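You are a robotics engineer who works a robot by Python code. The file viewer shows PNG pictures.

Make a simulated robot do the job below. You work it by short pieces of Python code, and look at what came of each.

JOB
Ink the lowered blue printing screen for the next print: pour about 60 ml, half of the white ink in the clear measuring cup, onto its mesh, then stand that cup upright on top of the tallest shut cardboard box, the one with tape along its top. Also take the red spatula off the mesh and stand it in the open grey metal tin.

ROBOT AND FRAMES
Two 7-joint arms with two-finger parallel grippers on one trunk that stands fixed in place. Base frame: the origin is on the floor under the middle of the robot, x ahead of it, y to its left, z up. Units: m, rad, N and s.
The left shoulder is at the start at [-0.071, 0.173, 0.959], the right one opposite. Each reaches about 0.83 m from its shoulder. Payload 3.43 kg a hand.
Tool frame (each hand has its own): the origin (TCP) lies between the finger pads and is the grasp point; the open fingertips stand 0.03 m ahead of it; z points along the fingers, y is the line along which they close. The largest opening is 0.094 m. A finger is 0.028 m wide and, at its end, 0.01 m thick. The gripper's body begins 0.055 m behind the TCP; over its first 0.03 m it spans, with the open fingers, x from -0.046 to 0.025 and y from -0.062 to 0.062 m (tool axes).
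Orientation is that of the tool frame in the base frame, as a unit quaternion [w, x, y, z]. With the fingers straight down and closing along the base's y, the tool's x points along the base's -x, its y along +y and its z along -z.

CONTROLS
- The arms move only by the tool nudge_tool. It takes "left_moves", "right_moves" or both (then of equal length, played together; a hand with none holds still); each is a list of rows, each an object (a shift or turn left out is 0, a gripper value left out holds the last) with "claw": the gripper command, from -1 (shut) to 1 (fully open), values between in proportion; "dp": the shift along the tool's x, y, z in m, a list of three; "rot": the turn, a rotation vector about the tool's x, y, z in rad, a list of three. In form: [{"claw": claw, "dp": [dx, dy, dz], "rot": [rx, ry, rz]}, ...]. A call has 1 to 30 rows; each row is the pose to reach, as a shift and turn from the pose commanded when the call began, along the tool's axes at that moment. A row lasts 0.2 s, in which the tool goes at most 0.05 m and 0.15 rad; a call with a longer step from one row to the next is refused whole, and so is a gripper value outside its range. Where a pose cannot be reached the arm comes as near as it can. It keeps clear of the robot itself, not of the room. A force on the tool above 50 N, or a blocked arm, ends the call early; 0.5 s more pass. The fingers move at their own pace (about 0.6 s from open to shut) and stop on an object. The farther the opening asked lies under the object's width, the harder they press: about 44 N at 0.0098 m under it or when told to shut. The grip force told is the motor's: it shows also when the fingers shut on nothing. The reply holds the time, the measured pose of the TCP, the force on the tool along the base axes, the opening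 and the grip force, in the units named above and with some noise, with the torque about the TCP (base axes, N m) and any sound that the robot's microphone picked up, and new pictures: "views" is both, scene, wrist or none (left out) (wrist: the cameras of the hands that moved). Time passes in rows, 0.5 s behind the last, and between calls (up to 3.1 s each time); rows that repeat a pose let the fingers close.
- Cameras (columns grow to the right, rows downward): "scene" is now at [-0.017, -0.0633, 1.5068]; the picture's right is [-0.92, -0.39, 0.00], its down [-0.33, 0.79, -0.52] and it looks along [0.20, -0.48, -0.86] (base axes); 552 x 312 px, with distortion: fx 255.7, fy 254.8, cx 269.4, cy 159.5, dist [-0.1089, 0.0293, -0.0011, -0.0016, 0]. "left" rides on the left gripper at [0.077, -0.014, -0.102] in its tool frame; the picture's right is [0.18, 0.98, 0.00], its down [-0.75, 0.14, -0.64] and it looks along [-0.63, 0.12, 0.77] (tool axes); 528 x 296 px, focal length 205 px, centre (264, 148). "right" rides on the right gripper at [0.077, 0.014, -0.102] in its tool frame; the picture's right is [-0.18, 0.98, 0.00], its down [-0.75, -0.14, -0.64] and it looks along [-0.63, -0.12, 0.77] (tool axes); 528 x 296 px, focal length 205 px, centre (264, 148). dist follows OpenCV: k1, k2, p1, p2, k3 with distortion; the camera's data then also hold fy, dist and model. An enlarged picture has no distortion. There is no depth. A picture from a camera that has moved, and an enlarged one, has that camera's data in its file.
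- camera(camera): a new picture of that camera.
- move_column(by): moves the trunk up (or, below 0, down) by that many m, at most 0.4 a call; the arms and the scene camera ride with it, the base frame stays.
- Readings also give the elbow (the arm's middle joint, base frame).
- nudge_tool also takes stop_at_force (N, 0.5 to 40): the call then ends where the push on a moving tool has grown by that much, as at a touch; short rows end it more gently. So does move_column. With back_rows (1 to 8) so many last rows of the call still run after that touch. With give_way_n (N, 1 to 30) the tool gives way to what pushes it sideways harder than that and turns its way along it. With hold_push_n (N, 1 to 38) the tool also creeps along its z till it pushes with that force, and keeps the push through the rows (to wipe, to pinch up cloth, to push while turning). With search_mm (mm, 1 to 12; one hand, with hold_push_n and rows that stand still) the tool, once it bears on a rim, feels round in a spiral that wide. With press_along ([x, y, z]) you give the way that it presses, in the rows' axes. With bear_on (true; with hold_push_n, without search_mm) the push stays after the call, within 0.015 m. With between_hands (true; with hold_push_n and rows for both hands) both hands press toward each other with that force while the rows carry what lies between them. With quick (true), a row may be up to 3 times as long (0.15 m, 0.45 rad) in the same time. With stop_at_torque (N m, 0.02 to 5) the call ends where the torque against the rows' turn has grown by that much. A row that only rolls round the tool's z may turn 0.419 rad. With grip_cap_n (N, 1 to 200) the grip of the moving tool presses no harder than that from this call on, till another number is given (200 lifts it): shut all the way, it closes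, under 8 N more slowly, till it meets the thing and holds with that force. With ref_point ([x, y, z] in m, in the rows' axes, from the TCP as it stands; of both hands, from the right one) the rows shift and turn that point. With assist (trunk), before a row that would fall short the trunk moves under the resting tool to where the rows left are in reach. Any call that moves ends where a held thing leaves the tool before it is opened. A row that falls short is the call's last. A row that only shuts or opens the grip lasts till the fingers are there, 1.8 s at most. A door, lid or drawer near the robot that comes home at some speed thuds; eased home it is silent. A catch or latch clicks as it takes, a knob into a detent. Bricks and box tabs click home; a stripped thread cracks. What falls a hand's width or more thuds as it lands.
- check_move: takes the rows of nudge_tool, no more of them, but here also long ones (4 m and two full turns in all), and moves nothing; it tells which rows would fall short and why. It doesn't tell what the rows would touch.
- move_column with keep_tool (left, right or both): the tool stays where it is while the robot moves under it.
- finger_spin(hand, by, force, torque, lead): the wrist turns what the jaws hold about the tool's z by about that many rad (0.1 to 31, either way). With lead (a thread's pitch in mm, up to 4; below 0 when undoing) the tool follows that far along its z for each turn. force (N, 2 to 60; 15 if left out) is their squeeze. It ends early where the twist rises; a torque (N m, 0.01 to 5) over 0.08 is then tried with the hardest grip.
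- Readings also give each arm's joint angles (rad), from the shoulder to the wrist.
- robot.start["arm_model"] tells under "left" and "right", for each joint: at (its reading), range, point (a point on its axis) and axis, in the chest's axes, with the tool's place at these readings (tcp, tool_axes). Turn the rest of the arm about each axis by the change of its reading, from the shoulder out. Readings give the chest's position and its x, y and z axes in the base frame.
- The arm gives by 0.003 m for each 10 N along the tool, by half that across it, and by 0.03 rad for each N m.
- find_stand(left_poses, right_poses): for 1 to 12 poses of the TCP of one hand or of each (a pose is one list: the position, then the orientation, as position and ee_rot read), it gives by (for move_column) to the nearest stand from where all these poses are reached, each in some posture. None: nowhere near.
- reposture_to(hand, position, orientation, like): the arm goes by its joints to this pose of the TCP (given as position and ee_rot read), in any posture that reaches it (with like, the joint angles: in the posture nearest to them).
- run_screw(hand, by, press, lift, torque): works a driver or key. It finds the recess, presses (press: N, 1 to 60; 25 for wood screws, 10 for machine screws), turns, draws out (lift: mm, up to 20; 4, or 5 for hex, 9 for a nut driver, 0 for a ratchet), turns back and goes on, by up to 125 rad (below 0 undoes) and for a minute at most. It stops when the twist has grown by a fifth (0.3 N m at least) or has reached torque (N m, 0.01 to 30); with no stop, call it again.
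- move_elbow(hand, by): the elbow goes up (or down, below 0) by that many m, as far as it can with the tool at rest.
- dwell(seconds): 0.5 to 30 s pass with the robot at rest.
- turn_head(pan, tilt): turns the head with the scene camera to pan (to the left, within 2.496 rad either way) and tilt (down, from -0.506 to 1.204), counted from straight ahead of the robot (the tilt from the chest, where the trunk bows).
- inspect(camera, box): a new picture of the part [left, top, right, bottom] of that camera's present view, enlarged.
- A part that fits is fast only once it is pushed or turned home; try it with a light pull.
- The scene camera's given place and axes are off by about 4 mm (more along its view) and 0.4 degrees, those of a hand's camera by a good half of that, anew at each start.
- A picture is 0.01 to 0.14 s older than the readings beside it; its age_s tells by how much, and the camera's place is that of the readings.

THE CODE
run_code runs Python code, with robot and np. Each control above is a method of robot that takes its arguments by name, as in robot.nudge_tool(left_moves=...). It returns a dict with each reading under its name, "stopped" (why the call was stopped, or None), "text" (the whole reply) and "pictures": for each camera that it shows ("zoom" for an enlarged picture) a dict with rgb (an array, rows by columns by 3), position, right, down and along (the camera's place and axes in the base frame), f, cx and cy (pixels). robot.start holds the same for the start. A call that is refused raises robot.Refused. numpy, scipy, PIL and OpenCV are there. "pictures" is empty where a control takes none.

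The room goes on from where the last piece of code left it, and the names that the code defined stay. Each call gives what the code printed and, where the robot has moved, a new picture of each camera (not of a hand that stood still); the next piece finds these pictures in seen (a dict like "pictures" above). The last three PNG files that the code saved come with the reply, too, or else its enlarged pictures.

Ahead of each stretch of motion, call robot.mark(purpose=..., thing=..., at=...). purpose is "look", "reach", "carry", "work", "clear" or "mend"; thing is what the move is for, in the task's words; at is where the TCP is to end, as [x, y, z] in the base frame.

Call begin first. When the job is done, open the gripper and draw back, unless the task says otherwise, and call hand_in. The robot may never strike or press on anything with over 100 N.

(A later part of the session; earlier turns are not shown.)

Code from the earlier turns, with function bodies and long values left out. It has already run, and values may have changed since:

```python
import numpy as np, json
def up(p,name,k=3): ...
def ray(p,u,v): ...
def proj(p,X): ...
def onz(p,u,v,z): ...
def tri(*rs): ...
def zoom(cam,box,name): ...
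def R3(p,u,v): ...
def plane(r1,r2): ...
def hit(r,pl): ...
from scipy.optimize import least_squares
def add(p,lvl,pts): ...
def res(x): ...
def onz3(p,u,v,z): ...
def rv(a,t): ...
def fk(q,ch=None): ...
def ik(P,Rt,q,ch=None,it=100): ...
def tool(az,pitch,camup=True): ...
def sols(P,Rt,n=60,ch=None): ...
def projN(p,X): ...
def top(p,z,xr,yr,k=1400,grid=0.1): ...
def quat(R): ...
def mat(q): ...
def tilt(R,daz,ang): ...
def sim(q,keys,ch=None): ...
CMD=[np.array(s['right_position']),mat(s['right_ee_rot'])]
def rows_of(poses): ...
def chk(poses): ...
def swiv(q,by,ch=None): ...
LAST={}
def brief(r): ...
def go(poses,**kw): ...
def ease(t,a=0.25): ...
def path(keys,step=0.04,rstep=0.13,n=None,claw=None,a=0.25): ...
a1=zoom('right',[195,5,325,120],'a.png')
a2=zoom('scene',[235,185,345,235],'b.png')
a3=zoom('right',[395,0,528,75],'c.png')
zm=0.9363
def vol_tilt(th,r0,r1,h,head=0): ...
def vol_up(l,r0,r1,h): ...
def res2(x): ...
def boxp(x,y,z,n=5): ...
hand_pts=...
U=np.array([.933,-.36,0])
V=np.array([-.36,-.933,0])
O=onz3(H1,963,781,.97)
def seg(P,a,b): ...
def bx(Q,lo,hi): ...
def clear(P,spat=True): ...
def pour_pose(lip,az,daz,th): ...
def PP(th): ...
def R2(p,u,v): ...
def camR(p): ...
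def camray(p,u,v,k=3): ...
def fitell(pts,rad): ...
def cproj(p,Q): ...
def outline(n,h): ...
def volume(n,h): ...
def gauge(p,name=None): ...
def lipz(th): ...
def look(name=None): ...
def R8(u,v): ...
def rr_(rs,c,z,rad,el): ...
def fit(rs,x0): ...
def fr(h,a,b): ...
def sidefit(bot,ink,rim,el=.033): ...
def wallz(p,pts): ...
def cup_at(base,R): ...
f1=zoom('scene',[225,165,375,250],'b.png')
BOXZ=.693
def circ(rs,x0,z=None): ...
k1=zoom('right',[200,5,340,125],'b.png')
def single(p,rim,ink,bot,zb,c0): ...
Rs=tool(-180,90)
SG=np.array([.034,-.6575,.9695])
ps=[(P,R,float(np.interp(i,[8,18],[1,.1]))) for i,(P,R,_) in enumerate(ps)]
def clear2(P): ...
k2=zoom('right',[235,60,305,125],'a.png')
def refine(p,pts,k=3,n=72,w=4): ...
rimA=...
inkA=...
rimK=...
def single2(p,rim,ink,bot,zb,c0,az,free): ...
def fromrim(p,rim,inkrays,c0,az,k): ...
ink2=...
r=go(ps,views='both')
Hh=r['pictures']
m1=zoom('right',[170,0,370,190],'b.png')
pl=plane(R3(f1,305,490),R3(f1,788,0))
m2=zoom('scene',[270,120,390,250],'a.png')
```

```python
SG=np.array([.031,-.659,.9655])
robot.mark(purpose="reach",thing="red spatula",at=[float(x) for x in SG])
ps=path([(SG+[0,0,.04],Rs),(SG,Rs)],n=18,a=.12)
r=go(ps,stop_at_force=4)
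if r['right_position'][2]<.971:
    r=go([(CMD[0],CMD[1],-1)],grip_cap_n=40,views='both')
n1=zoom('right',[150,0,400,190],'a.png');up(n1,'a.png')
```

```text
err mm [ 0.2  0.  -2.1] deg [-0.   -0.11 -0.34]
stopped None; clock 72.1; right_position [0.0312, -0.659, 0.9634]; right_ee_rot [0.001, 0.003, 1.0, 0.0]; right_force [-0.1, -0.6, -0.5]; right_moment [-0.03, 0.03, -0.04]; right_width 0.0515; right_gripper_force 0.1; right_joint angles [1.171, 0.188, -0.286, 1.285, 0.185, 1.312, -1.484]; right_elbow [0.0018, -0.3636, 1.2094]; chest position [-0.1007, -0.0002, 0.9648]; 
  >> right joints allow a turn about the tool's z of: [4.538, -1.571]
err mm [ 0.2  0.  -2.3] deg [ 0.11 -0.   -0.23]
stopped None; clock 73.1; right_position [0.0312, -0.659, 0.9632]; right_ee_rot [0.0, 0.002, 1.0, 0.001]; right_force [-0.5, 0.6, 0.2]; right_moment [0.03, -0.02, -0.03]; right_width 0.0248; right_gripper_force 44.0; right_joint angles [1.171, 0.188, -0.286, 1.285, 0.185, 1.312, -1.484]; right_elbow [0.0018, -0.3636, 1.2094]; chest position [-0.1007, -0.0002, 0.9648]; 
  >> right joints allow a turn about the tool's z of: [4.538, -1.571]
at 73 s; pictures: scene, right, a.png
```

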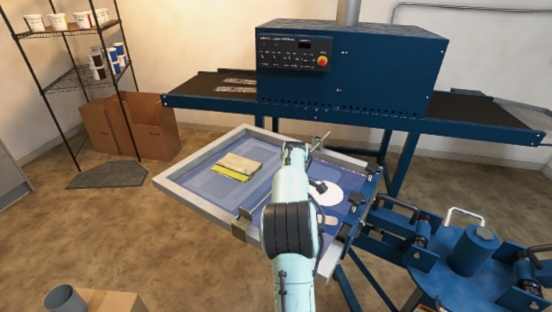

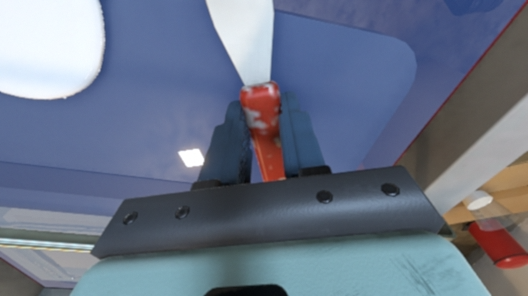

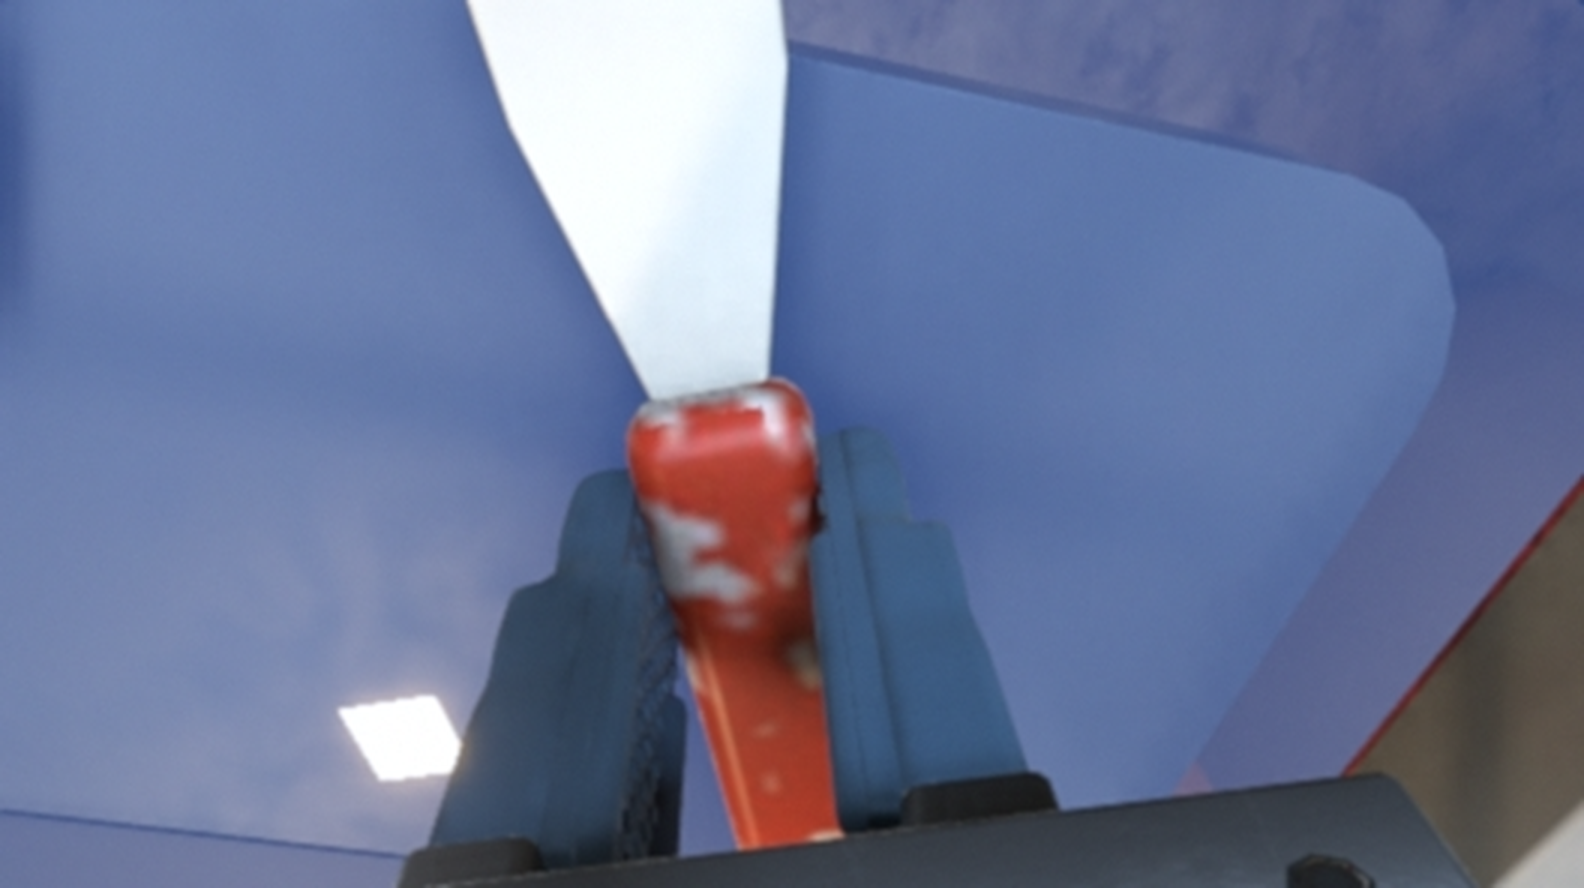

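```python
sp_pts=np.vstack([boxp((-.087,.024),(-.0125,.0125),(.014,.031),9),boxp((.024,.149),(-.018,.018),(.023,.031),9)])
TIP=np.array([.147,0,.030])
fing2=boxp((-.014,.014),(-.032,.032),(-.055,.03))
ap=np.vstack([hand_pts,fing2,sp_pts])
TIN=np.array([.664,-.287]);Rt=tool(-165,165);dl=np.array([np.cos(np.radians(15)),np.sin(np.radians(15)),0])
def tip_at(X,R): return np.array(X)-R@TIP
PT1=tip_at(np.r_[TIN,.835]-.003*dl,Rt)
pU=O+.132*U+.132*V
keys=[(SG+[0,0,.014],Rs),(np.r_[pU[:2],.995],tool(-150,90)),(np.r_[pU[:2],1.075],tool(-148,92)),([.1,-.615,1.135],tool(-150,103)),([.38,-.47,1.125],tool(-158,138)),([.6,-.33,1.05],tool(-164,161)),(PT1,Rt)]
psA=path(keys[:3],step=.025,rstep=.11,a=.2)
old=list(CMD);CMD[:]=[psA[-1][0],psA[-1][1]];psB=path(keys[3:],step=.046,a=.2);CMD[:]=old
psAll=path(keys,step=.044,rstep=.125,a=.15)
print(len(psA),len(psB),len(psAll),PT1)
q=np.array(LAST['right_joint angles'])
for P,R,_ in psAll:
    c=clear2(ap@R.T+P);m=c.pop('mesh');k=min(c,key=c.get);q,e=ik(P,R,q);print(P,'tip',P+R@TIP,k,round(c[k],3),round(m,3),q)
print(chk(psAll[::2]+[(PT1,Rt),(PT1+[0,0,-.14]+.017*dl,Rt)])['text'])
```

```text
11 23 31 [ 0.67  -0.285  0.985]
[ 0.031 -0.659  0.971] tip [-0.116 -0.659  0.941] back 0.005 0.004 [ 1.171  0.181 -0.287  1.273  0.181  1.329 -1.485]
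[ 0.031 -0.659  0.98 ] tip [-0.116 -0.661  0.95 ] back 0.005 0.013 [ 1.174  0.177 -0.287  1.249  0.18   1.357 -1.494]
[ 0.03  -0.659  0.984] tip [-0.117 -0.67   0.954] back 0.007 0.016 [ 1.181  0.175 -0.283  1.24   0.18   1.368 -1.558]
[ 0.026 -0.659  0.986] tip [-0.119 -0.682  0.956] back 0.008 0.019 [ 1.195  0.171 -0.278  1.238  0.181  1.374 -1.656]
[ 0.019 -0.658  0.988] tip [-0.123 -0.698  0.958] back 0.009 0.021 [ 1.216  0.166 -0.274  1.244  0.185  1.376 -1.784]
[ 0.012 -0.658  0.99 ] tip [-0.124 -0.714  0.96 ] back 0.012 0.022 [ 1.236  0.161 -0.27   1.249  0.19   1.378 -1.919]
[ 0.008 -0.658  0.994] tip [-0.12  -0.729  0.964] back 0.02 0.027 [ 1.252  0.158 -0.264  1.241  0.191  1.39  -2.044]
[ 0.008 -0.658  1.025] tip [-0.117 -0.733  0.993] rod 0.024 0.055 [ 1.274  0.162 -0.268  1.135  0.213  1.502 -2.081]
[ 0.008 -0.658  1.073] tip [-0.115 -0.735  1.038] plate 0.037 0.101 [ 1.315  0.195 -0.28   0.922  0.257  1.695 -2.1  ]
[ 0.025 -0.65   1.102] tip [-0.098 -0.725  1.058] plate 0.056 0.12 [ 1.342  0.236 -0.275  0.752  0.34   1.851 -2.051]
[ 0.064 -0.632  1.126] tip [-0.057 -0.704  1.072] knob 0.071 0.135 [ 1.299  0.246 -0.245  0.639  0.39   1.957 -1.922]
[ 0.103 -0.614  1.135] tip [-0.015 -0.681  1.072] clamp 0.084 0.134 [ 1.223  0.224 -0.212  0.643  0.414  1.965 -1.799]
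[ 0.138 -0.596  1.135] tip [ 0.024 -0.66   1.061] rod 0.068 0.123 [ 1.153  0.178 -0.179  0.733  0.442  1.905 -1.705]
[ 0.174 -0.579  1.134] tip [ 0.065 -0.637  1.05 ] rod 0.046 0.112 [ 1.086  0.139 -0.142  0.816  0.47   1.83  -1.614]
[ 0.211 -0.56   1.133] tip [ 0.107 -0.614  1.039] rod 0.023 0.101 [ 1.022  0.108 -0.102  0.892  0.498  1.744 -1.528]
[ 0.249 -0.541  1.132] tip [ 0.151 -0.589  1.029] clamp 0.002 0.091 [ 0.962  0.086 -0.06   0.961  0.526  1.645 -1.451]
[ 0.287 -0.521  1.13 ] tip [ 0.196 -0.564  1.019] clamp 0.001 0.082 [ 0.905  0.074 -0.016  1.024  0.553  1.537 -1.385]
[ 0.324 -0.501  1.128] tip [ 0.241 -0.539  1.01 ] near 0.036 0.087 [ 0.851  0.071  0.027  1.079  0.581  1.422 -1.332]
[ 0.361 -0.481  1.126] tip [ 0.285 -0.513  1.   ] near 0.057 0.109 [ 0.801  0.076  0.068  1.127  0.611  1.3   -1.292]
[ 0.396 -0.461  1.124] tip [ 0.328 -0.488  0.992] near 0.09 0.137 [ 0.75   0.091  0.109  1.165  0.631  1.176 -1.261]
[ 0.431 -0.44   1.118] tip [ 0.371 -0.463  0.982] near 0.126 0.17 [ 0.695  0.116  0.15   1.198  0.639  1.044 -1.239]
[ 0.466 -0.418  1.109] tip [ 0.413 -0.437  0.97 ] clamp 0.16 0.205 [ 0.642  0.153  0.188  1.226  0.652  0.907 -1.232]
[ 0.5   -0.395  1.097] tip [ 0.455 -0.411  0.955] near 0.173 0.226 [ 0.592  0.204  0.225  1.245  0.676  0.768 -1.245]
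[ 0.533 -0.373  1.084] tip [ 0.497 -0.386  0.939] clamp 0.192 0.242 [ 0.549  0.268  0.264  1.251  0.714  0.634 -1.281]
[ 0.566 -0.352  1.068] tip [ 0.537 -0.361  0.921] clamp 0.204 0.263 [ 0.517  0.346  0.313  1.24   0.768  0.508 -1.347]
[ 0.596 -0.332  1.052] tip [ 0.577 -0.338  0.903] near 0.212 0.264 [ 0.502  0.439  0.383  1.211  0.836  0.392 -1.445]
[ 0.624 -0.315  1.033] tip [ 0.608 -0.319  0.884] near 0.22 0.271 [ 0.466  0.539  0.418  1.147  0.85   0.319 -1.496]
[ 0.645 -0.302  1.013] tip [ 0.632 -0.305  0.864] near 0.229 0.277 [ 0.446  0.628  0.455  1.09   0.861  0.267 -1.551]
[ 0.659 -0.293  0.997] tip [ 0.648 -0.295  0.848] near 0.235 0.283 [ 0.434  0.697  0.488  1.041  0.865  0.234 -1.594]
[ 0.667 -0.287  0.988] tip [ 0.658 -0.29   0.838] near 0.239 0.286 [ 0.426  0.74   0.507  1.008  0.866  0.218 -1.619]
[ 0.67  -0.285  0.985] tip [ 0.661 -0.288  0.835] near 0.241 0.287 [ 0.423  0.755  0.512  0.997  0.866  0.213 -1.627]
every row is in reach
at 73 s; pictures: scene
```

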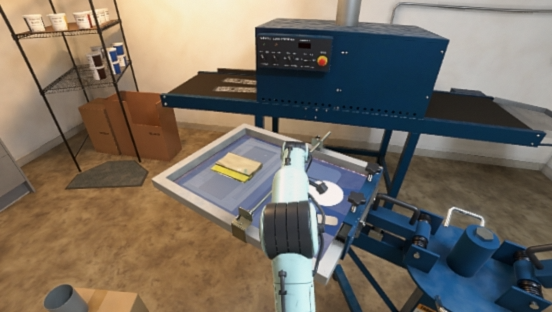

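```python
keysA=[(SG+[0.001,0,.012],tool(-179,90)),([.028,-.659,.985],tool(-166,90)),([.011,-.658,.995],tool(-148,90)),([.011,-.655,1.04],tool(-147,90)),([.02,-.645,1.09],tool(-147,90))]
psA=path(keysA,step=.022,rstep=.10,a=.2)
for P,R,_ in psA:
    c=clear2(ap@R.T+P);print(P,{k:round(float(v),3) for k,v in c.items()})
ok=min(min(v for k,v in clear2(ap@R.T+P).items() if k!='mesh') for P,R,_ in psA)>.004
if ok:
    robot.mark(purpose="carry",thing="red spatula",at=[float(x) for x in keysA[-1][0]])
    r=go(psA,views='both')
    n2=zoom('right',[150,0,400,190],'a.png');up(n2,'a.png')
    n3=zoom('scene',[270,130,390,250],'b.png');up(n3,'b.png',2)
```

```text
[ 0.031 -0.659  0.971] {'rod': 0.011, 'near': 0.07, 'back': 0.006, 'knob': 0.043, 'clamp': 0.04, 'mesh': 0.003, 'plate': 0.017}
[ 0.032 -0.659  0.979] {'rod': 0.018, 'near': 0.075, 'back': 0.008, 'knob': 0.042, 'clamp': 0.042, 'mesh': 0.012, 'plate': 0.019}
[ 0.031 -0.659  0.982] {'rod': 0.022, 'near': 0.072, 'back': 0.011, 'knob': 0.039, 'clamp': 0.047, 'mesh': 0.015, 'plate': 0.022}
[ 0.028 -0.659  0.985] {'rod': 0.024, 'near': 0.067, 'back': 0.015, 'knob': 0.037, 'clamp': 0.054, 'mesh': 0.017, 'plate': 0.026}
[ 0.024 -0.659  0.987] {'rod': 0.027, 'near': 0.062, 'back': 0.018, 'knob': 0.036, 'clamp': 0.052, 'mesh': 0.02, 'plate': 0.029}
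[ 0.016 -0.659  0.99 ] {'rod': 0.03, 'near': 0.059, 'back': 0.02, 'knob': 0.037, 'clamp': 0.049, 'mesh': 0.022, 'plate': 0.031}
[ 0.011 -0.658  0.993] {'rod': 0.034, 'near': 0.055, 'back': 0.025, 'knob': 0.042, 'clamp': 0.047, 'mesh': 0.026, 'plate': 0.036}
[ 0.011 -0.657  1.006] {'rod': 0.029, 'near': 0.053, 'back': 0.028, 'knob': 0.046, 'clamp': 0.045, 'mesh': 0.039, 'plate': 0.039}
[ 0.011 -0.656  1.032] {'rod': 0.025, 'near': 0.058, 'back': 0.039, 'knob': 0.057, 'clamp': 0.044, 'mesh': 0.065, 'plate': 0.039}
[ 0.012 -0.653  1.054] {'rod': 0.028, 'near': 0.069, 'back': 0.057, 'knob': 0.07, 'clamp': 0.042, 'mesh': 0.087, 'plate': 0.04}
[ 0.016 -0.649  1.074] {'rod': 0.038, 'near': 0.081, 'back': 0.075, 'knob': 0.064, 'clamp': 0.04, 'mesh': 0.107, 'plate': 0.044}
[ 0.019 -0.646  1.086] {'rod': 0.047, 'near': 0.09, 'back': 0.087, 'knob': 0.061, 'clamp': 0.044, 'mesh': 0.119, 'plate': 0.05}
[ 0.02  -0.645  1.09 ] {'rod': 0.05, 'near': 0.093, 'back': 0.091, 'knob': 0.061, 'clamp': 0.045, 'mesh': 0.123, 'plate': 0.053}
err mm [ 1.2 -1.7 -0.7] deg [ 0.11  0.03 -0.01]
stopped None; clock 76.2; right_position [0.0212, -0.6467, 1.0893]; right_ee_rot [0.0, -0.284, 0.959, 0.001]; right_force [0.4, 0.7, -0.4]; right_moment [-0.02, 0.01, 0.01]; right_width 0.0248; right_gripper_force 43.6; right_joint angles [1.258, 0.155, -0.272, 0.923, 0.195, 1.707, -2.065]; right_elbow [-0.0086, -0.359, 1.2201]; chest position [-0.1007, -0.0002, 0.9648]; 
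  >> right joints allow a turn about the tool's z of: [5.061, -0.873]
at 76 s; pictures: scene, right, a.png, b.png
```

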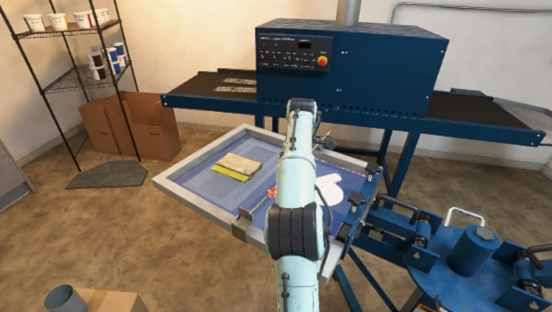

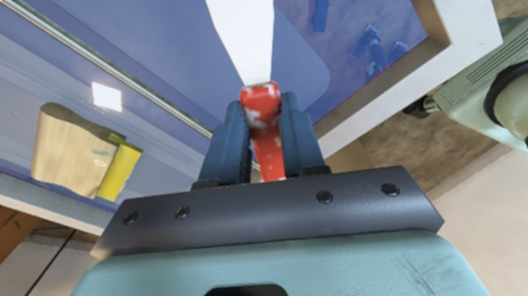

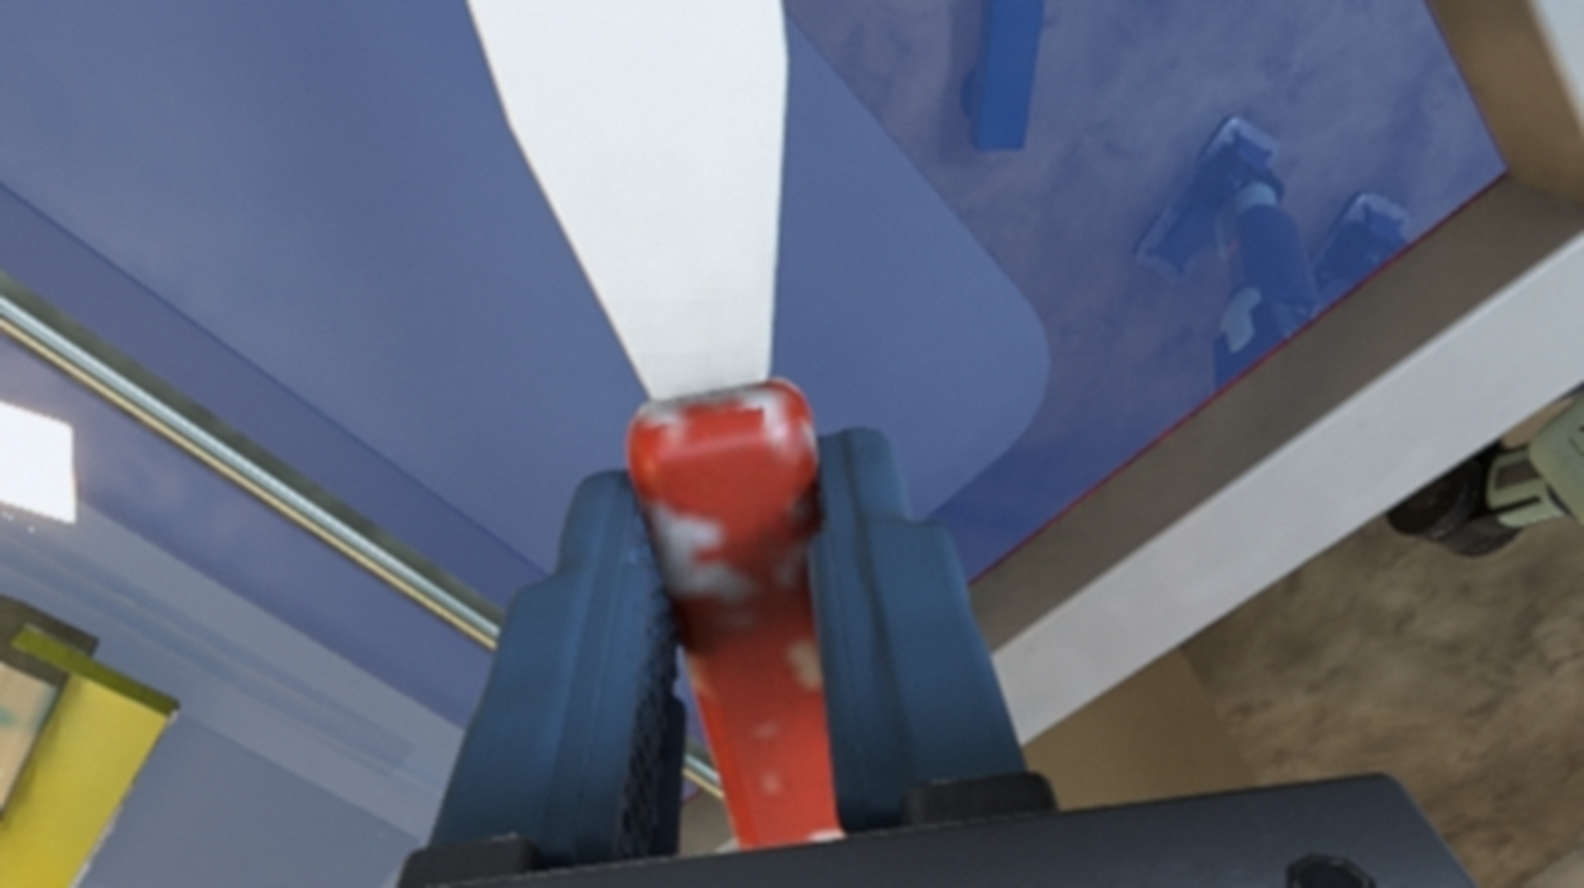

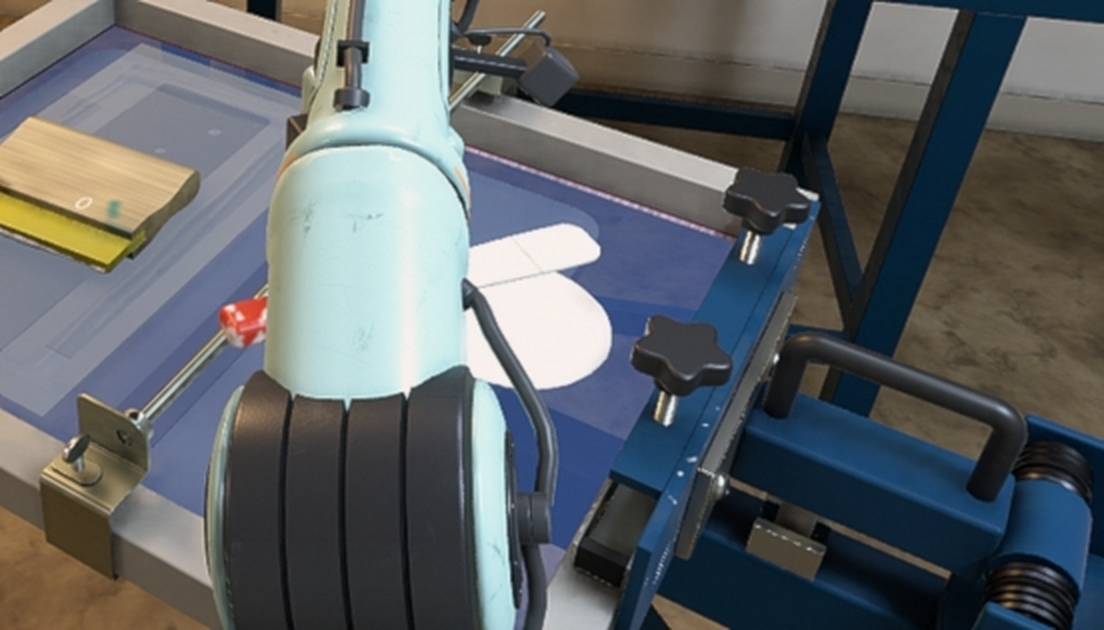

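```python
HAZ=21
Rt=tool(HAZ-180,165);dl=np.array([np.cos(np.radians(HAZ)),np.sin(np.radians(HAZ)),0])
PT1=tip_at(np.r_[TIN,.835]-.003*dl,Rt)
keys=[([.07,-.605,1.115],tool(-147,91)),([.28,-.48,1.125],tool(-150,102)),([.47,-.385,1.105],tool(-155,134)),([.62,-.31,1.04],tool(-158,160)),(PT1,Rt)]
psB=path(keys,step=.044,rstep=.125,a=.22);print(len(psB))
q=np.array(LAST['right_joint angles']);mn=9
for P,R,_ in psB:
    c=clear2(ap@R.T+P);k=min(c,key=c.get);mn=min(mn,c[k]);q,e=ik(P,R,q);print(P,'tip',P+R@TIP,k,round(c[k],3),q)
t=chk(psB[::2]+[(PT1,Rt),(PT1+[0,0,-.14]+.017*dl,Rt)])['text'];print(t,mn)
if mn>.03 and t=='every row is in reach':
    robot.mark(purpose="carry",thing="red spatula",at=[float(x) for x in PT1])
    r=go(psB)
    o1=zoom('scene',[145,115,385,290],'c.png');up(o1,'c.png',2)
    robot.mark(purpose="look",thing="open grey metal tin",at=[float(x) for x in PT1])
    rh=robot.turn_head(pan=-0.45,tilt=0.75);H2=rh['pictures']['scene']
    u,v=proj(H2,[.65,-.29,.87]);print(u,v)
    o2=zoom('scene',[int(u-75),int(v-60),int(u+75),int(v+55)],'a.png');up(o2,'a.png')
    o3=robot.camera(camera='left')['pictures']['left'];up(o3,'b.png',2)
```

```text
23
[ 0.023 -0.642  1.092] tip [-0.1   -0.722  1.062] clamp 0.044 [ 1.249  0.139 -0.269  0.939  0.188  1.707 -2.056]
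[ 0.032 -0.635  1.098] tip [-0.091 -0.715  1.067] clamp 0.045 [ 1.225  0.117 -0.257  0.947  0.172  1.716 -2.025]
[ 0.048 -0.622  1.107] tip [-0.075 -0.702  1.076] clamp 0.052 [ 1.184  0.086 -0.235  0.957  0.145  1.731 -1.972]
[ 0.07  -0.605  1.115] tip [-0.052 -0.685  1.082] clamp 0.06 [ 1.124  0.047 -0.197  0.984  0.107  1.737 -1.891]
[ 0.101 -0.584  1.118] tip [-0.021 -0.662  1.081] clamp 0.063 [ 1.058  0.011 -0.144  1.023  0.086  1.731 -1.779]
[ 0.138 -0.56   1.121] tip [ 0.016 -0.637  1.079] clamp 0.062 [ 0.989 -0.01  -0.078  1.047  0.067  1.724 -1.648]
[ 0.176 -0.538  1.123] tip [ 0.054 -0.612  1.076] clamp 0.058 [ 0.922 -0.011 -0.008  1.049  0.051  1.715 -1.515]
[ 0.215 -0.516  1.124] tip [ 0.094 -0.588  1.072] clamp 0.049 [ 0.856  0.007  0.062  1.032  0.032  1.704 -1.383]
[ 0.253 -0.494  1.125] tip [ 0.134 -0.565  1.068] clamp 0.042 [ 0.787  0.044  0.128  0.995  0.007  1.692 -1.255]
[ 0.292 -0.474  1.125] tip [ 0.174 -0.541  1.06 ] clamp 0.034 [ 0.725  0.085  0.179  0.958  0.005  1.662 -1.145]
[ 0.331 -0.453  1.123] tip [ 0.22  -0.515  1.043] clamp 0.045 [ 0.69   0.109  0.212  0.965  0.067  1.57  -1.071]
[ 0.37  -0.434  1.12 ] tip [ 0.267 -0.489  1.026] near 0.085 [ 0.656  0.137  0.242  0.981  0.121  1.456 -1.013]
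[ 0.41  -0.415  1.115] tip [ 0.315 -0.462  1.008] near 0.114 [ 0.625  0.171  0.271  1.002  0.171  1.325 -0.974]
[ 0.448 -0.396  1.109] tip [ 0.365 -0.436  0.991] near 0.151 [ 0.595  0.21   0.299  1.025  0.219  1.182 -0.953]
[ 0.486 -0.377  1.102] tip [ 0.415 -0.41   0.974] near 0.191 [ 0.567  0.258  0.328  1.045  0.266  1.033 -0.953]
[ 0.525 -0.358  1.09 ] tip [ 0.466 -0.384  0.954] near 0.208 [ 0.541  0.32   0.362  1.062  0.314  0.874 -0.982]
[ 0.563 -0.339  1.074] tip [ 0.518 -0.359  0.932] near 0.222 [ 0.524  0.401  0.409  1.068  0.373  0.714 -1.044]
[ 0.598 -0.321  1.054] tip [ 0.567 -0.334  0.908] near 0.224 [ 0.523  0.502  0.482  1.058  0.446  0.561 -1.15 ]
[ 0.626 -0.307  1.035] tip [ 0.607 -0.314  0.886] near 0.217 [ 0.524  0.608  0.562  1.024  0.498  0.452 -1.26 ]
[ 0.646 -0.297  1.015] tip [ 0.632 -0.302  0.866] near 0.219 [ 0.502  0.696  0.593  0.97   0.503  0.402 -1.313]
[ 0.66  -0.29   0.999] tip [ 0.648 -0.294  0.849] near 0.222 [ 0.491  0.765  0.625  0.929  0.508  0.369 -1.362]
[ 0.667 -0.286  0.988] tip [ 0.658 -0.29   0.839] near 0.224 [ 0.485  0.808  0.646  0.901  0.509  0.352 -1.393]
[ 0.67  -0.285  0.985] tip [ 0.661 -0.288  0.835] near 0.225 [ 0.483  0.822  0.653  0.891  0.51   0.347 -1.404]
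every row is in reach 0.033687264221709166
err mm [ 1.5 -0.9 -0.5] deg [-0.08 -0.22 -0.03]
stopped None; clock 81.2; right_position [0.6712, -0.2857, 0.9843]; right_ee_rot [0.6, -0.145, 0.779, 0.11]; right_force [0.3, -0.1, -0.4]; right_moment [-0.02, 0.04, 0.04]; right_width 0.0248; right_gripper_force 43.3; right_joint angles [0.49, 0.833, 0.672, 0.883, 0.48, 0.347, -1.393]; right_elbow [0.1887, -0.3355, 1.0677]; chest position [-0.1007, -0.0002, 0.9647]; 
  >> right joints allow a turn about the tool's z of: [4.712, -2.443]
258.5140783525691 166.91204890183164
at 83 s; pictures: scene, right, c.png, a.png, b.png
```

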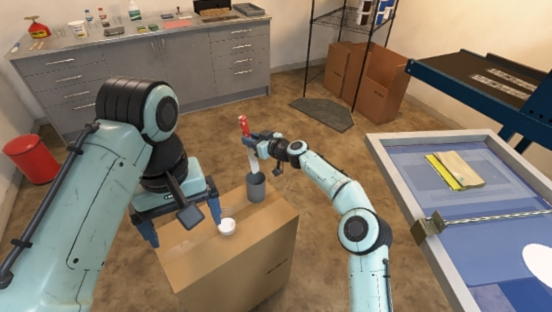

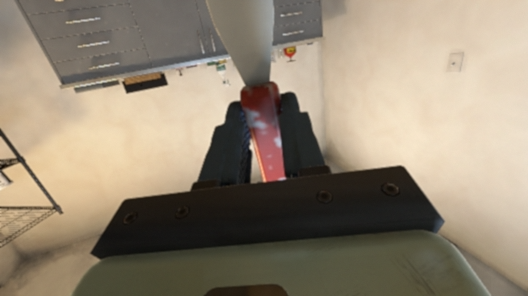

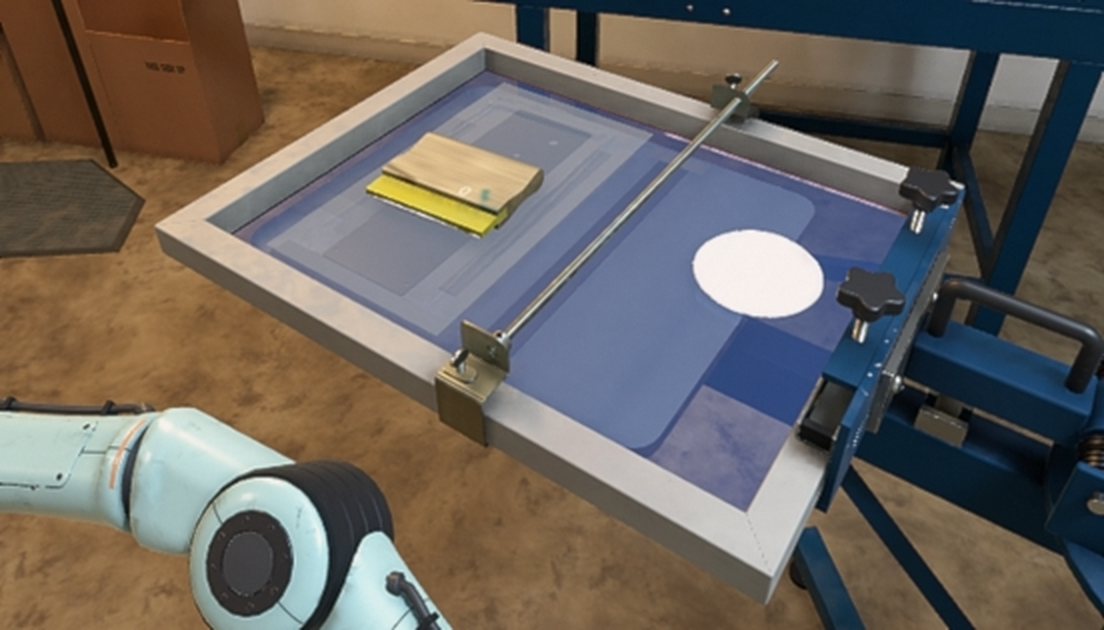

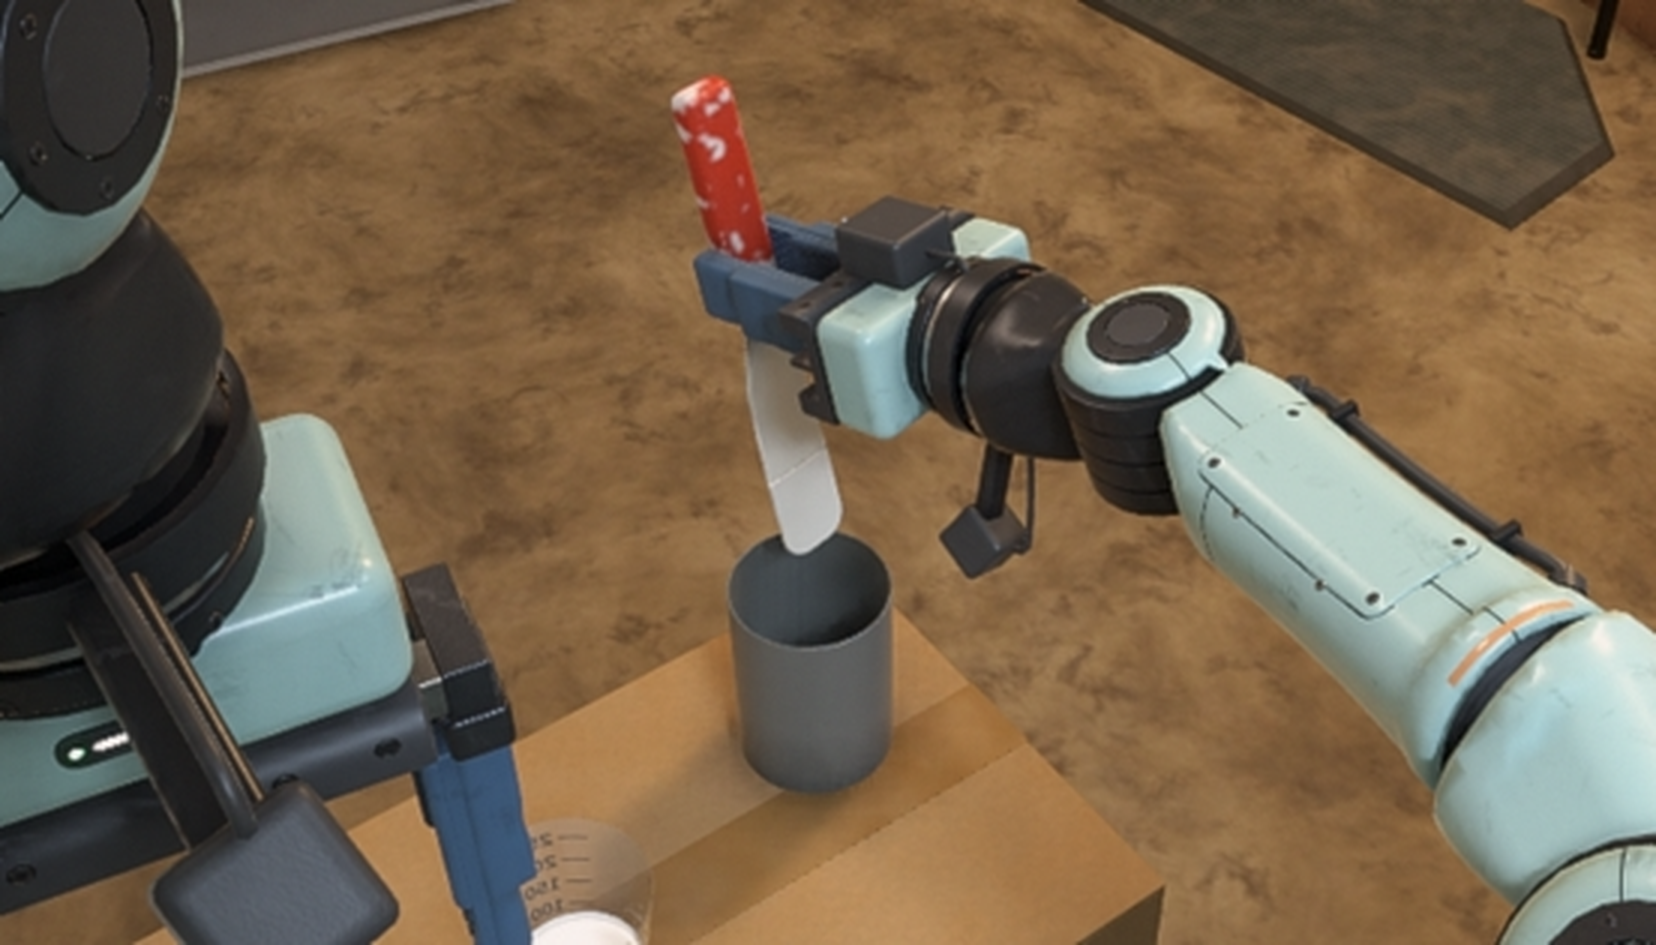

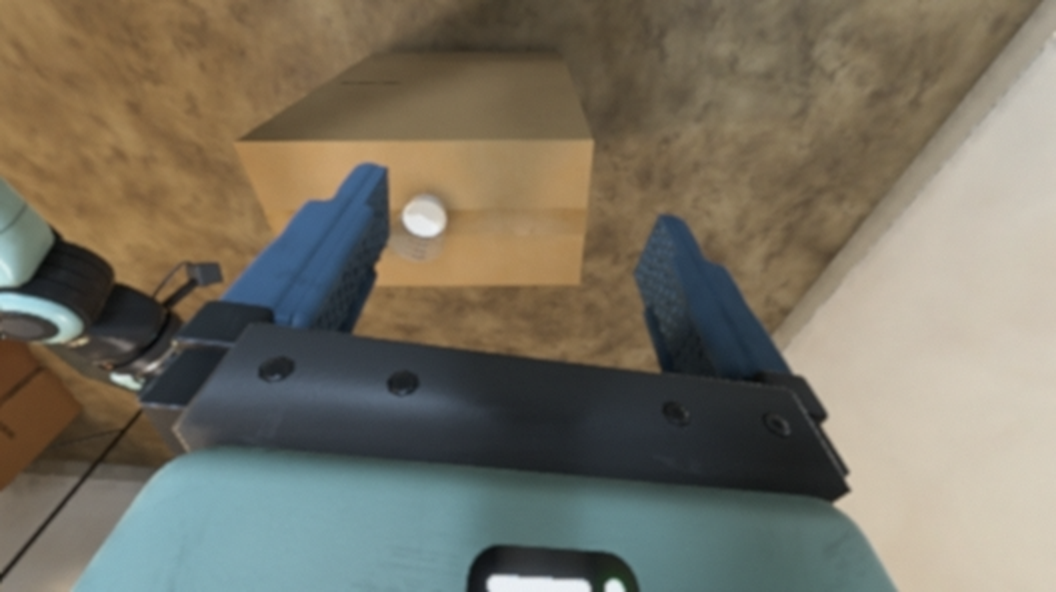

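```python
Pm,Rm=np.array(rh['right_position']),mat(rh['right_ee_rot'])
print('tip model px',proj(o2,Pm+Rm@TIP)*3+1,'handle end',proj(o2,Pm+Rm@np.array([-.084,0,.0225]))*3+1,'fingertip',proj(o2,Pm+Rm@np.array([-.014,.0224,.03]))*3+1)
rim=[R3(o2,*q) for q in [(728,590),(745,553),(775,536),(850,538),(880,560),(891,590),(875,622),(840,642),(800,646),(760,636),(737,615)]]
base=[R3(o2,*q) for q in [(745,760),(765,780),(795,792),(825,794),(860,782),(885,758)]]
circ(base,[.66,-.29,.04],BOXZ)
for z in (.80,.805,.81): circ(rim,[.66,-.29,.04],z)
print('tip seen',onz3(o2,818,545,.8345))
```

```text
tip model px [824.737 535.702] handle end [715.275  89.638] fingertip [705.35 259.64]
[0.6632, -0.2795, 0.0398] 0.23
[0.6657, -0.2811, 0.0387] 0.58
[0.6613, -0.2795, 0.0385] 0.57
[0.657, -0.2778, 0.0382] 0.57
tip seen [ 0.658 -0.284  0.835]
at 83 s; pictures: none, as the robot has not moved
```

```python
CMD[0]=Pm.copy()
TIN=np.array([.665,-.2855])
PE=tip_at(np.r_[TIN,.695]+.010*dl,Rt)
robot.mark(purpose="carry",thing="red spatula",at=[float(x) for x in PE])
ps=path([(tip_at(np.r_[TIN,.79]+.001*dl,Rt),Rt),(PE+[0,0,.017],Rt)],n=9,a=.35)
r=go(ps)
if not r['stopped'] and np.linalg.norm(r['right_force'])<3:
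    r=go([(PE+[0,0,.017-.002*i],Rt) for i in range(1,14)],stop_at_force=2.5)
p1=zoom('scene',[int(u-55),int(v-35),int(u+55),int(v+45)],'a.png');up(p1,'a.png')
print('tip',np.array(r['right_position'])+mat(r['right_ee_rot'])@TIP)
```

```text
err mm [-1.3  0.1 -0.6] deg [-0.24 -0.09  0.15]
stopped None; clock 85.1; right_position [0.6815, -0.2786, 0.8612]; right_ee_rot [0.599, -0.147, 0.78, 0.11]; right_force [-0.4, 0.1, -0.2]; right_moment [-0.04, 0.01, -0.01]; right_width 0.0248; right_gripper_force 43.8; right_joint angles [0.564, 1.115, 0.876, 0.831, 0.445, 0.267, -1.66]; right_elbow [0.2058, -0.3429, 0.9828]; chest position [-0.1008, -0.0002, 0.9647]; 
  >> right joints allow a turn about the tool's z of: [5.061, -2.269]
err mm [-0.4 -0.7  8.9] deg [-0.1   0.03  0.14]
stopped stopped in row 10 (right hand): the force on the tool changed by as much as was asked; the commanded pose now lies on the row's line, as far along as the tool got; clock 87.7; right_position [0.6824, -0.2794, 0.8447]; right_ee_rot [0.598, -0.146, 0.78, 0.111]; right_force [-0.5, 0.3, -0.2]; right_moment [-0.04, 0.06, 0.0]; right_width 0.0248; right_gripper_force 44.1; right_joint angles [0.567, 1.157, 0.897, 0.808, 0.436, 0.272, -1.689]; right_elbow [0.2062, -0.3428, 0.9672]; chest position [-0.1008, -0.0002, 0.9646]; 
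  >> right joints allow a turn about the tool's z of: [5.061, -2.094]
  >> stopped in row 10 (right hand): the force on the tool changed by as much as was asked; the commanded pose now lies on the row's line, as far along as the tool got
tip [ 0.674 -0.283  0.695]
at 88 s; pictures: scene, right, a.png
```

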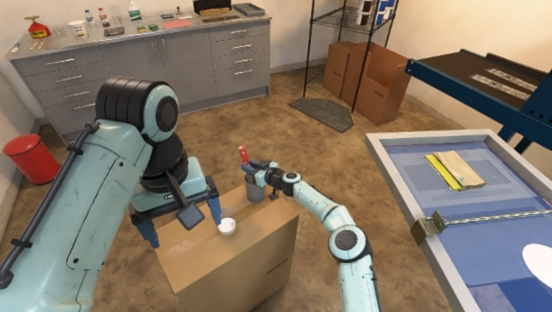

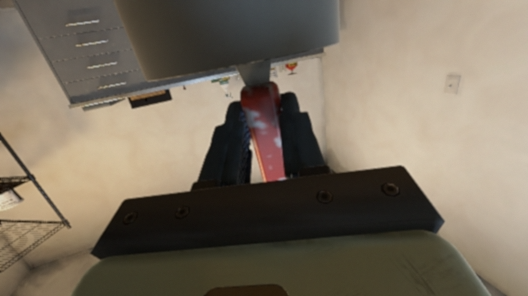

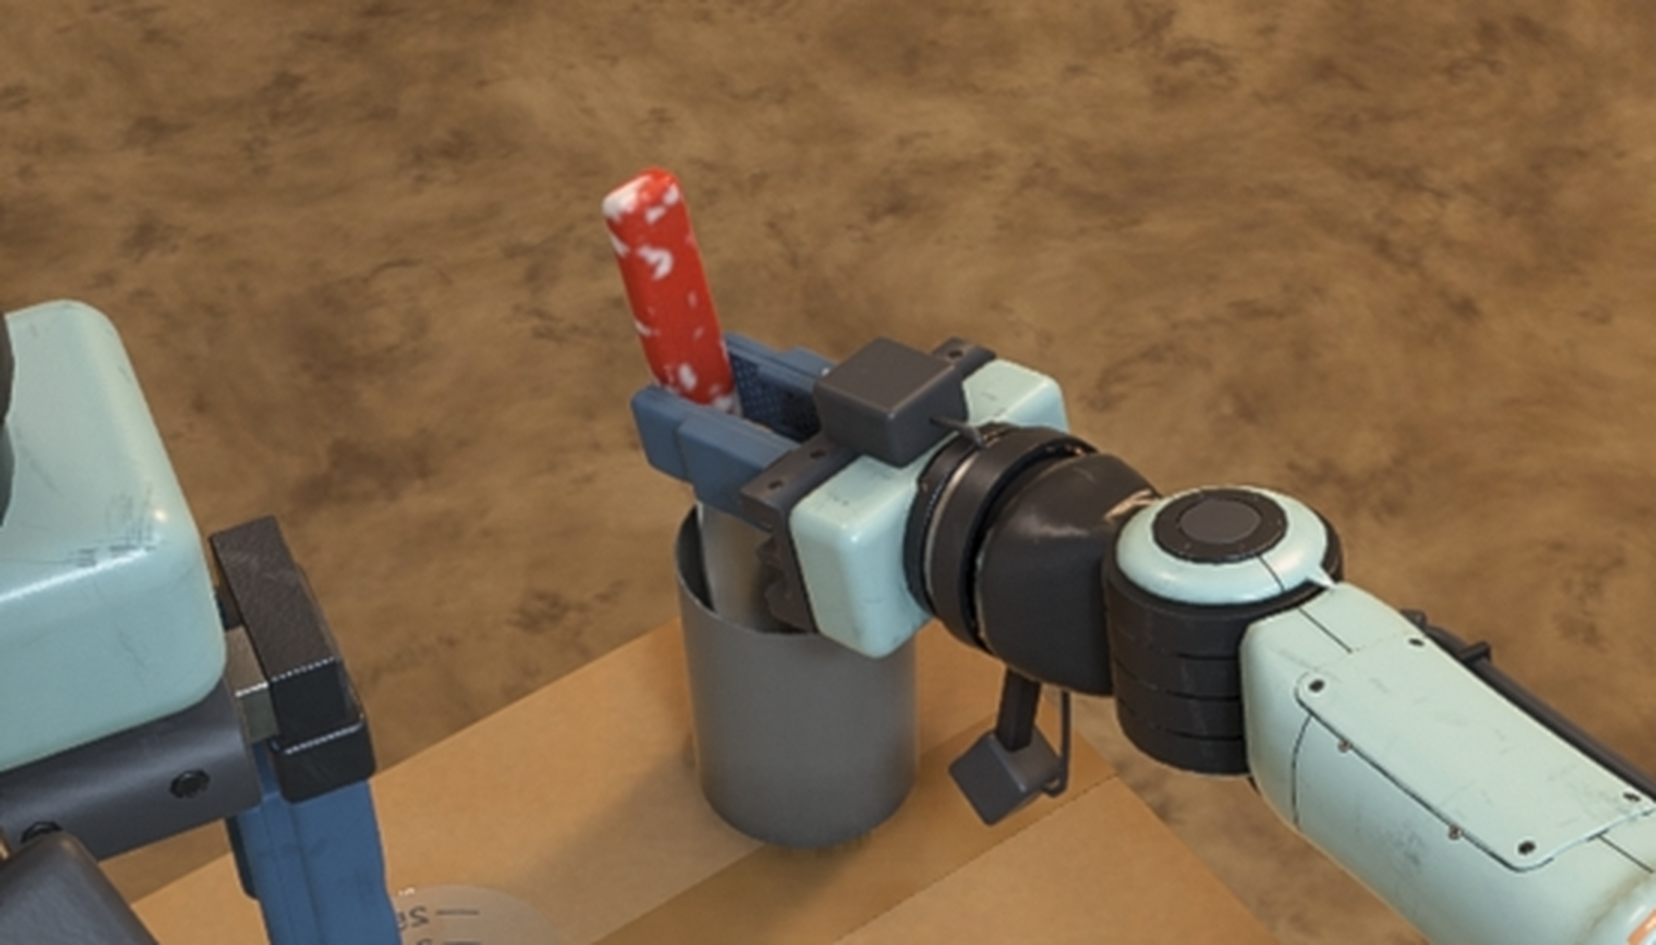

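```python
P0,R0c=CMD[0].copy(),CMD[1].copy()
Pout=P0-0.13*R0c[:,2]+[0,0,.05]
robot.mark(purpose="clear",thing="red spatula",at=[float(x) for x in Pout])
back=path([(P0-0.04*R0c[:,2]+[0,0,.005],R0c),(Pout,R0c)],n=8,claw=1,a=.35)
r=go([(P0,R0c,-.3),(P0,R0c,.1)]+back,views='both')
p2=zoom('scene',[int(u-60),int(v-30),int(u+50),int(v+80)],'a.png');up(p2,'a.png')
```

```text
err mm [-0.1  0.6 -0.5] deg [-0.   -0.09 -0.17]
stopped None; clock 90.6; right_position [0.5652, -0.324, 0.928]; right_ee_rot [0.599, -0.145, 0.78, 0.11]; right_force [-0.1, -0.4, -0.4]; right_moment [0.01, 0.03, 0.02]; right_width 0.094; right_gripper_force 0.0; right_joint angles [1.1, 0.862, 1.251, 1.497, 0.48, 0.099, -1.723]; right_elbow [0.0926, -0.4386, 1.0519]; chest position [-0.1008, -0.0002, 0.9646]; 
  >> right joints allow a turn about the tool's z of: [5.411, -2.793]
at 91 s; pictures: scene, right, a.png
```

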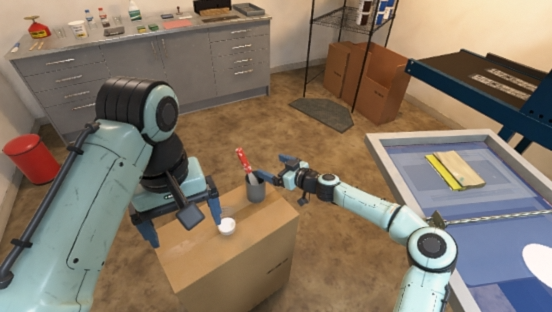

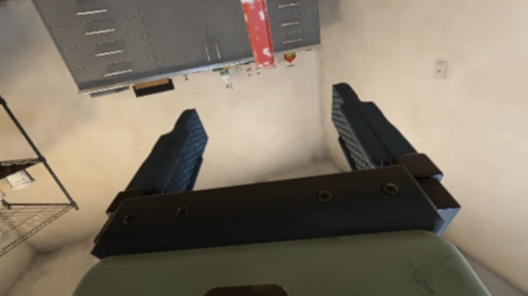

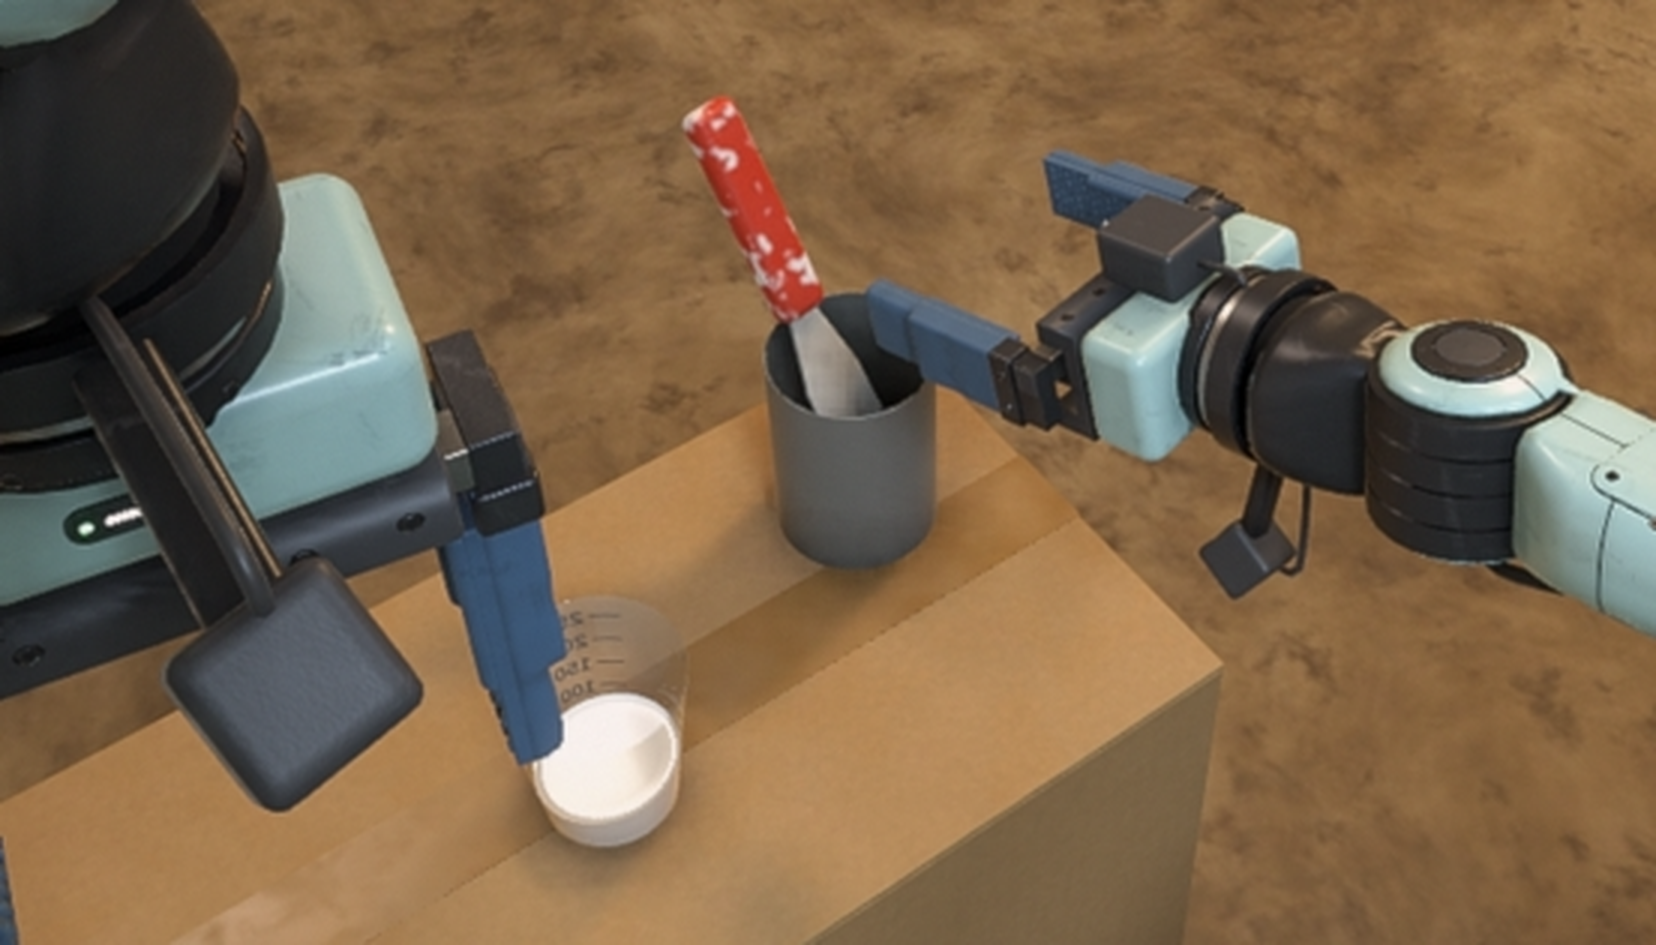

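```python
p3=zoom('scene',[int(u-60),int(v-30),int(u+50),int(v+80)],'a.png');up(p3,'a.png')
p4=zoom('right',[200,0,330,80],'b.png')
rr=robot.camera(camera='right')['pictures']['right']
X,e=tri(R3(p2,707,112),ray(rr,265,67));print('handle end',X,e)
print('lean',np.degrees(np.arccos((X[2]-.695)/.231)))
circ([R3(p2,*q) for q in [(783,528),(805,555),(840,568),(870,568),(905,554),(930,528)]],[.66,-.29,.04],BOXZ)
p5=zoom('scene',[360,120,552,312],'c.png');up(p5,'c.png',2)
```

```text
handle end [ 0.749 -0.252  0.898] [0.0034275388128259653, 0.0034275388128259567]
lean 28.683547655660487
[0.6633, -0.279, 0.0385] 0.17
at 91 s; pictures: a.png, b.png, c.png
```

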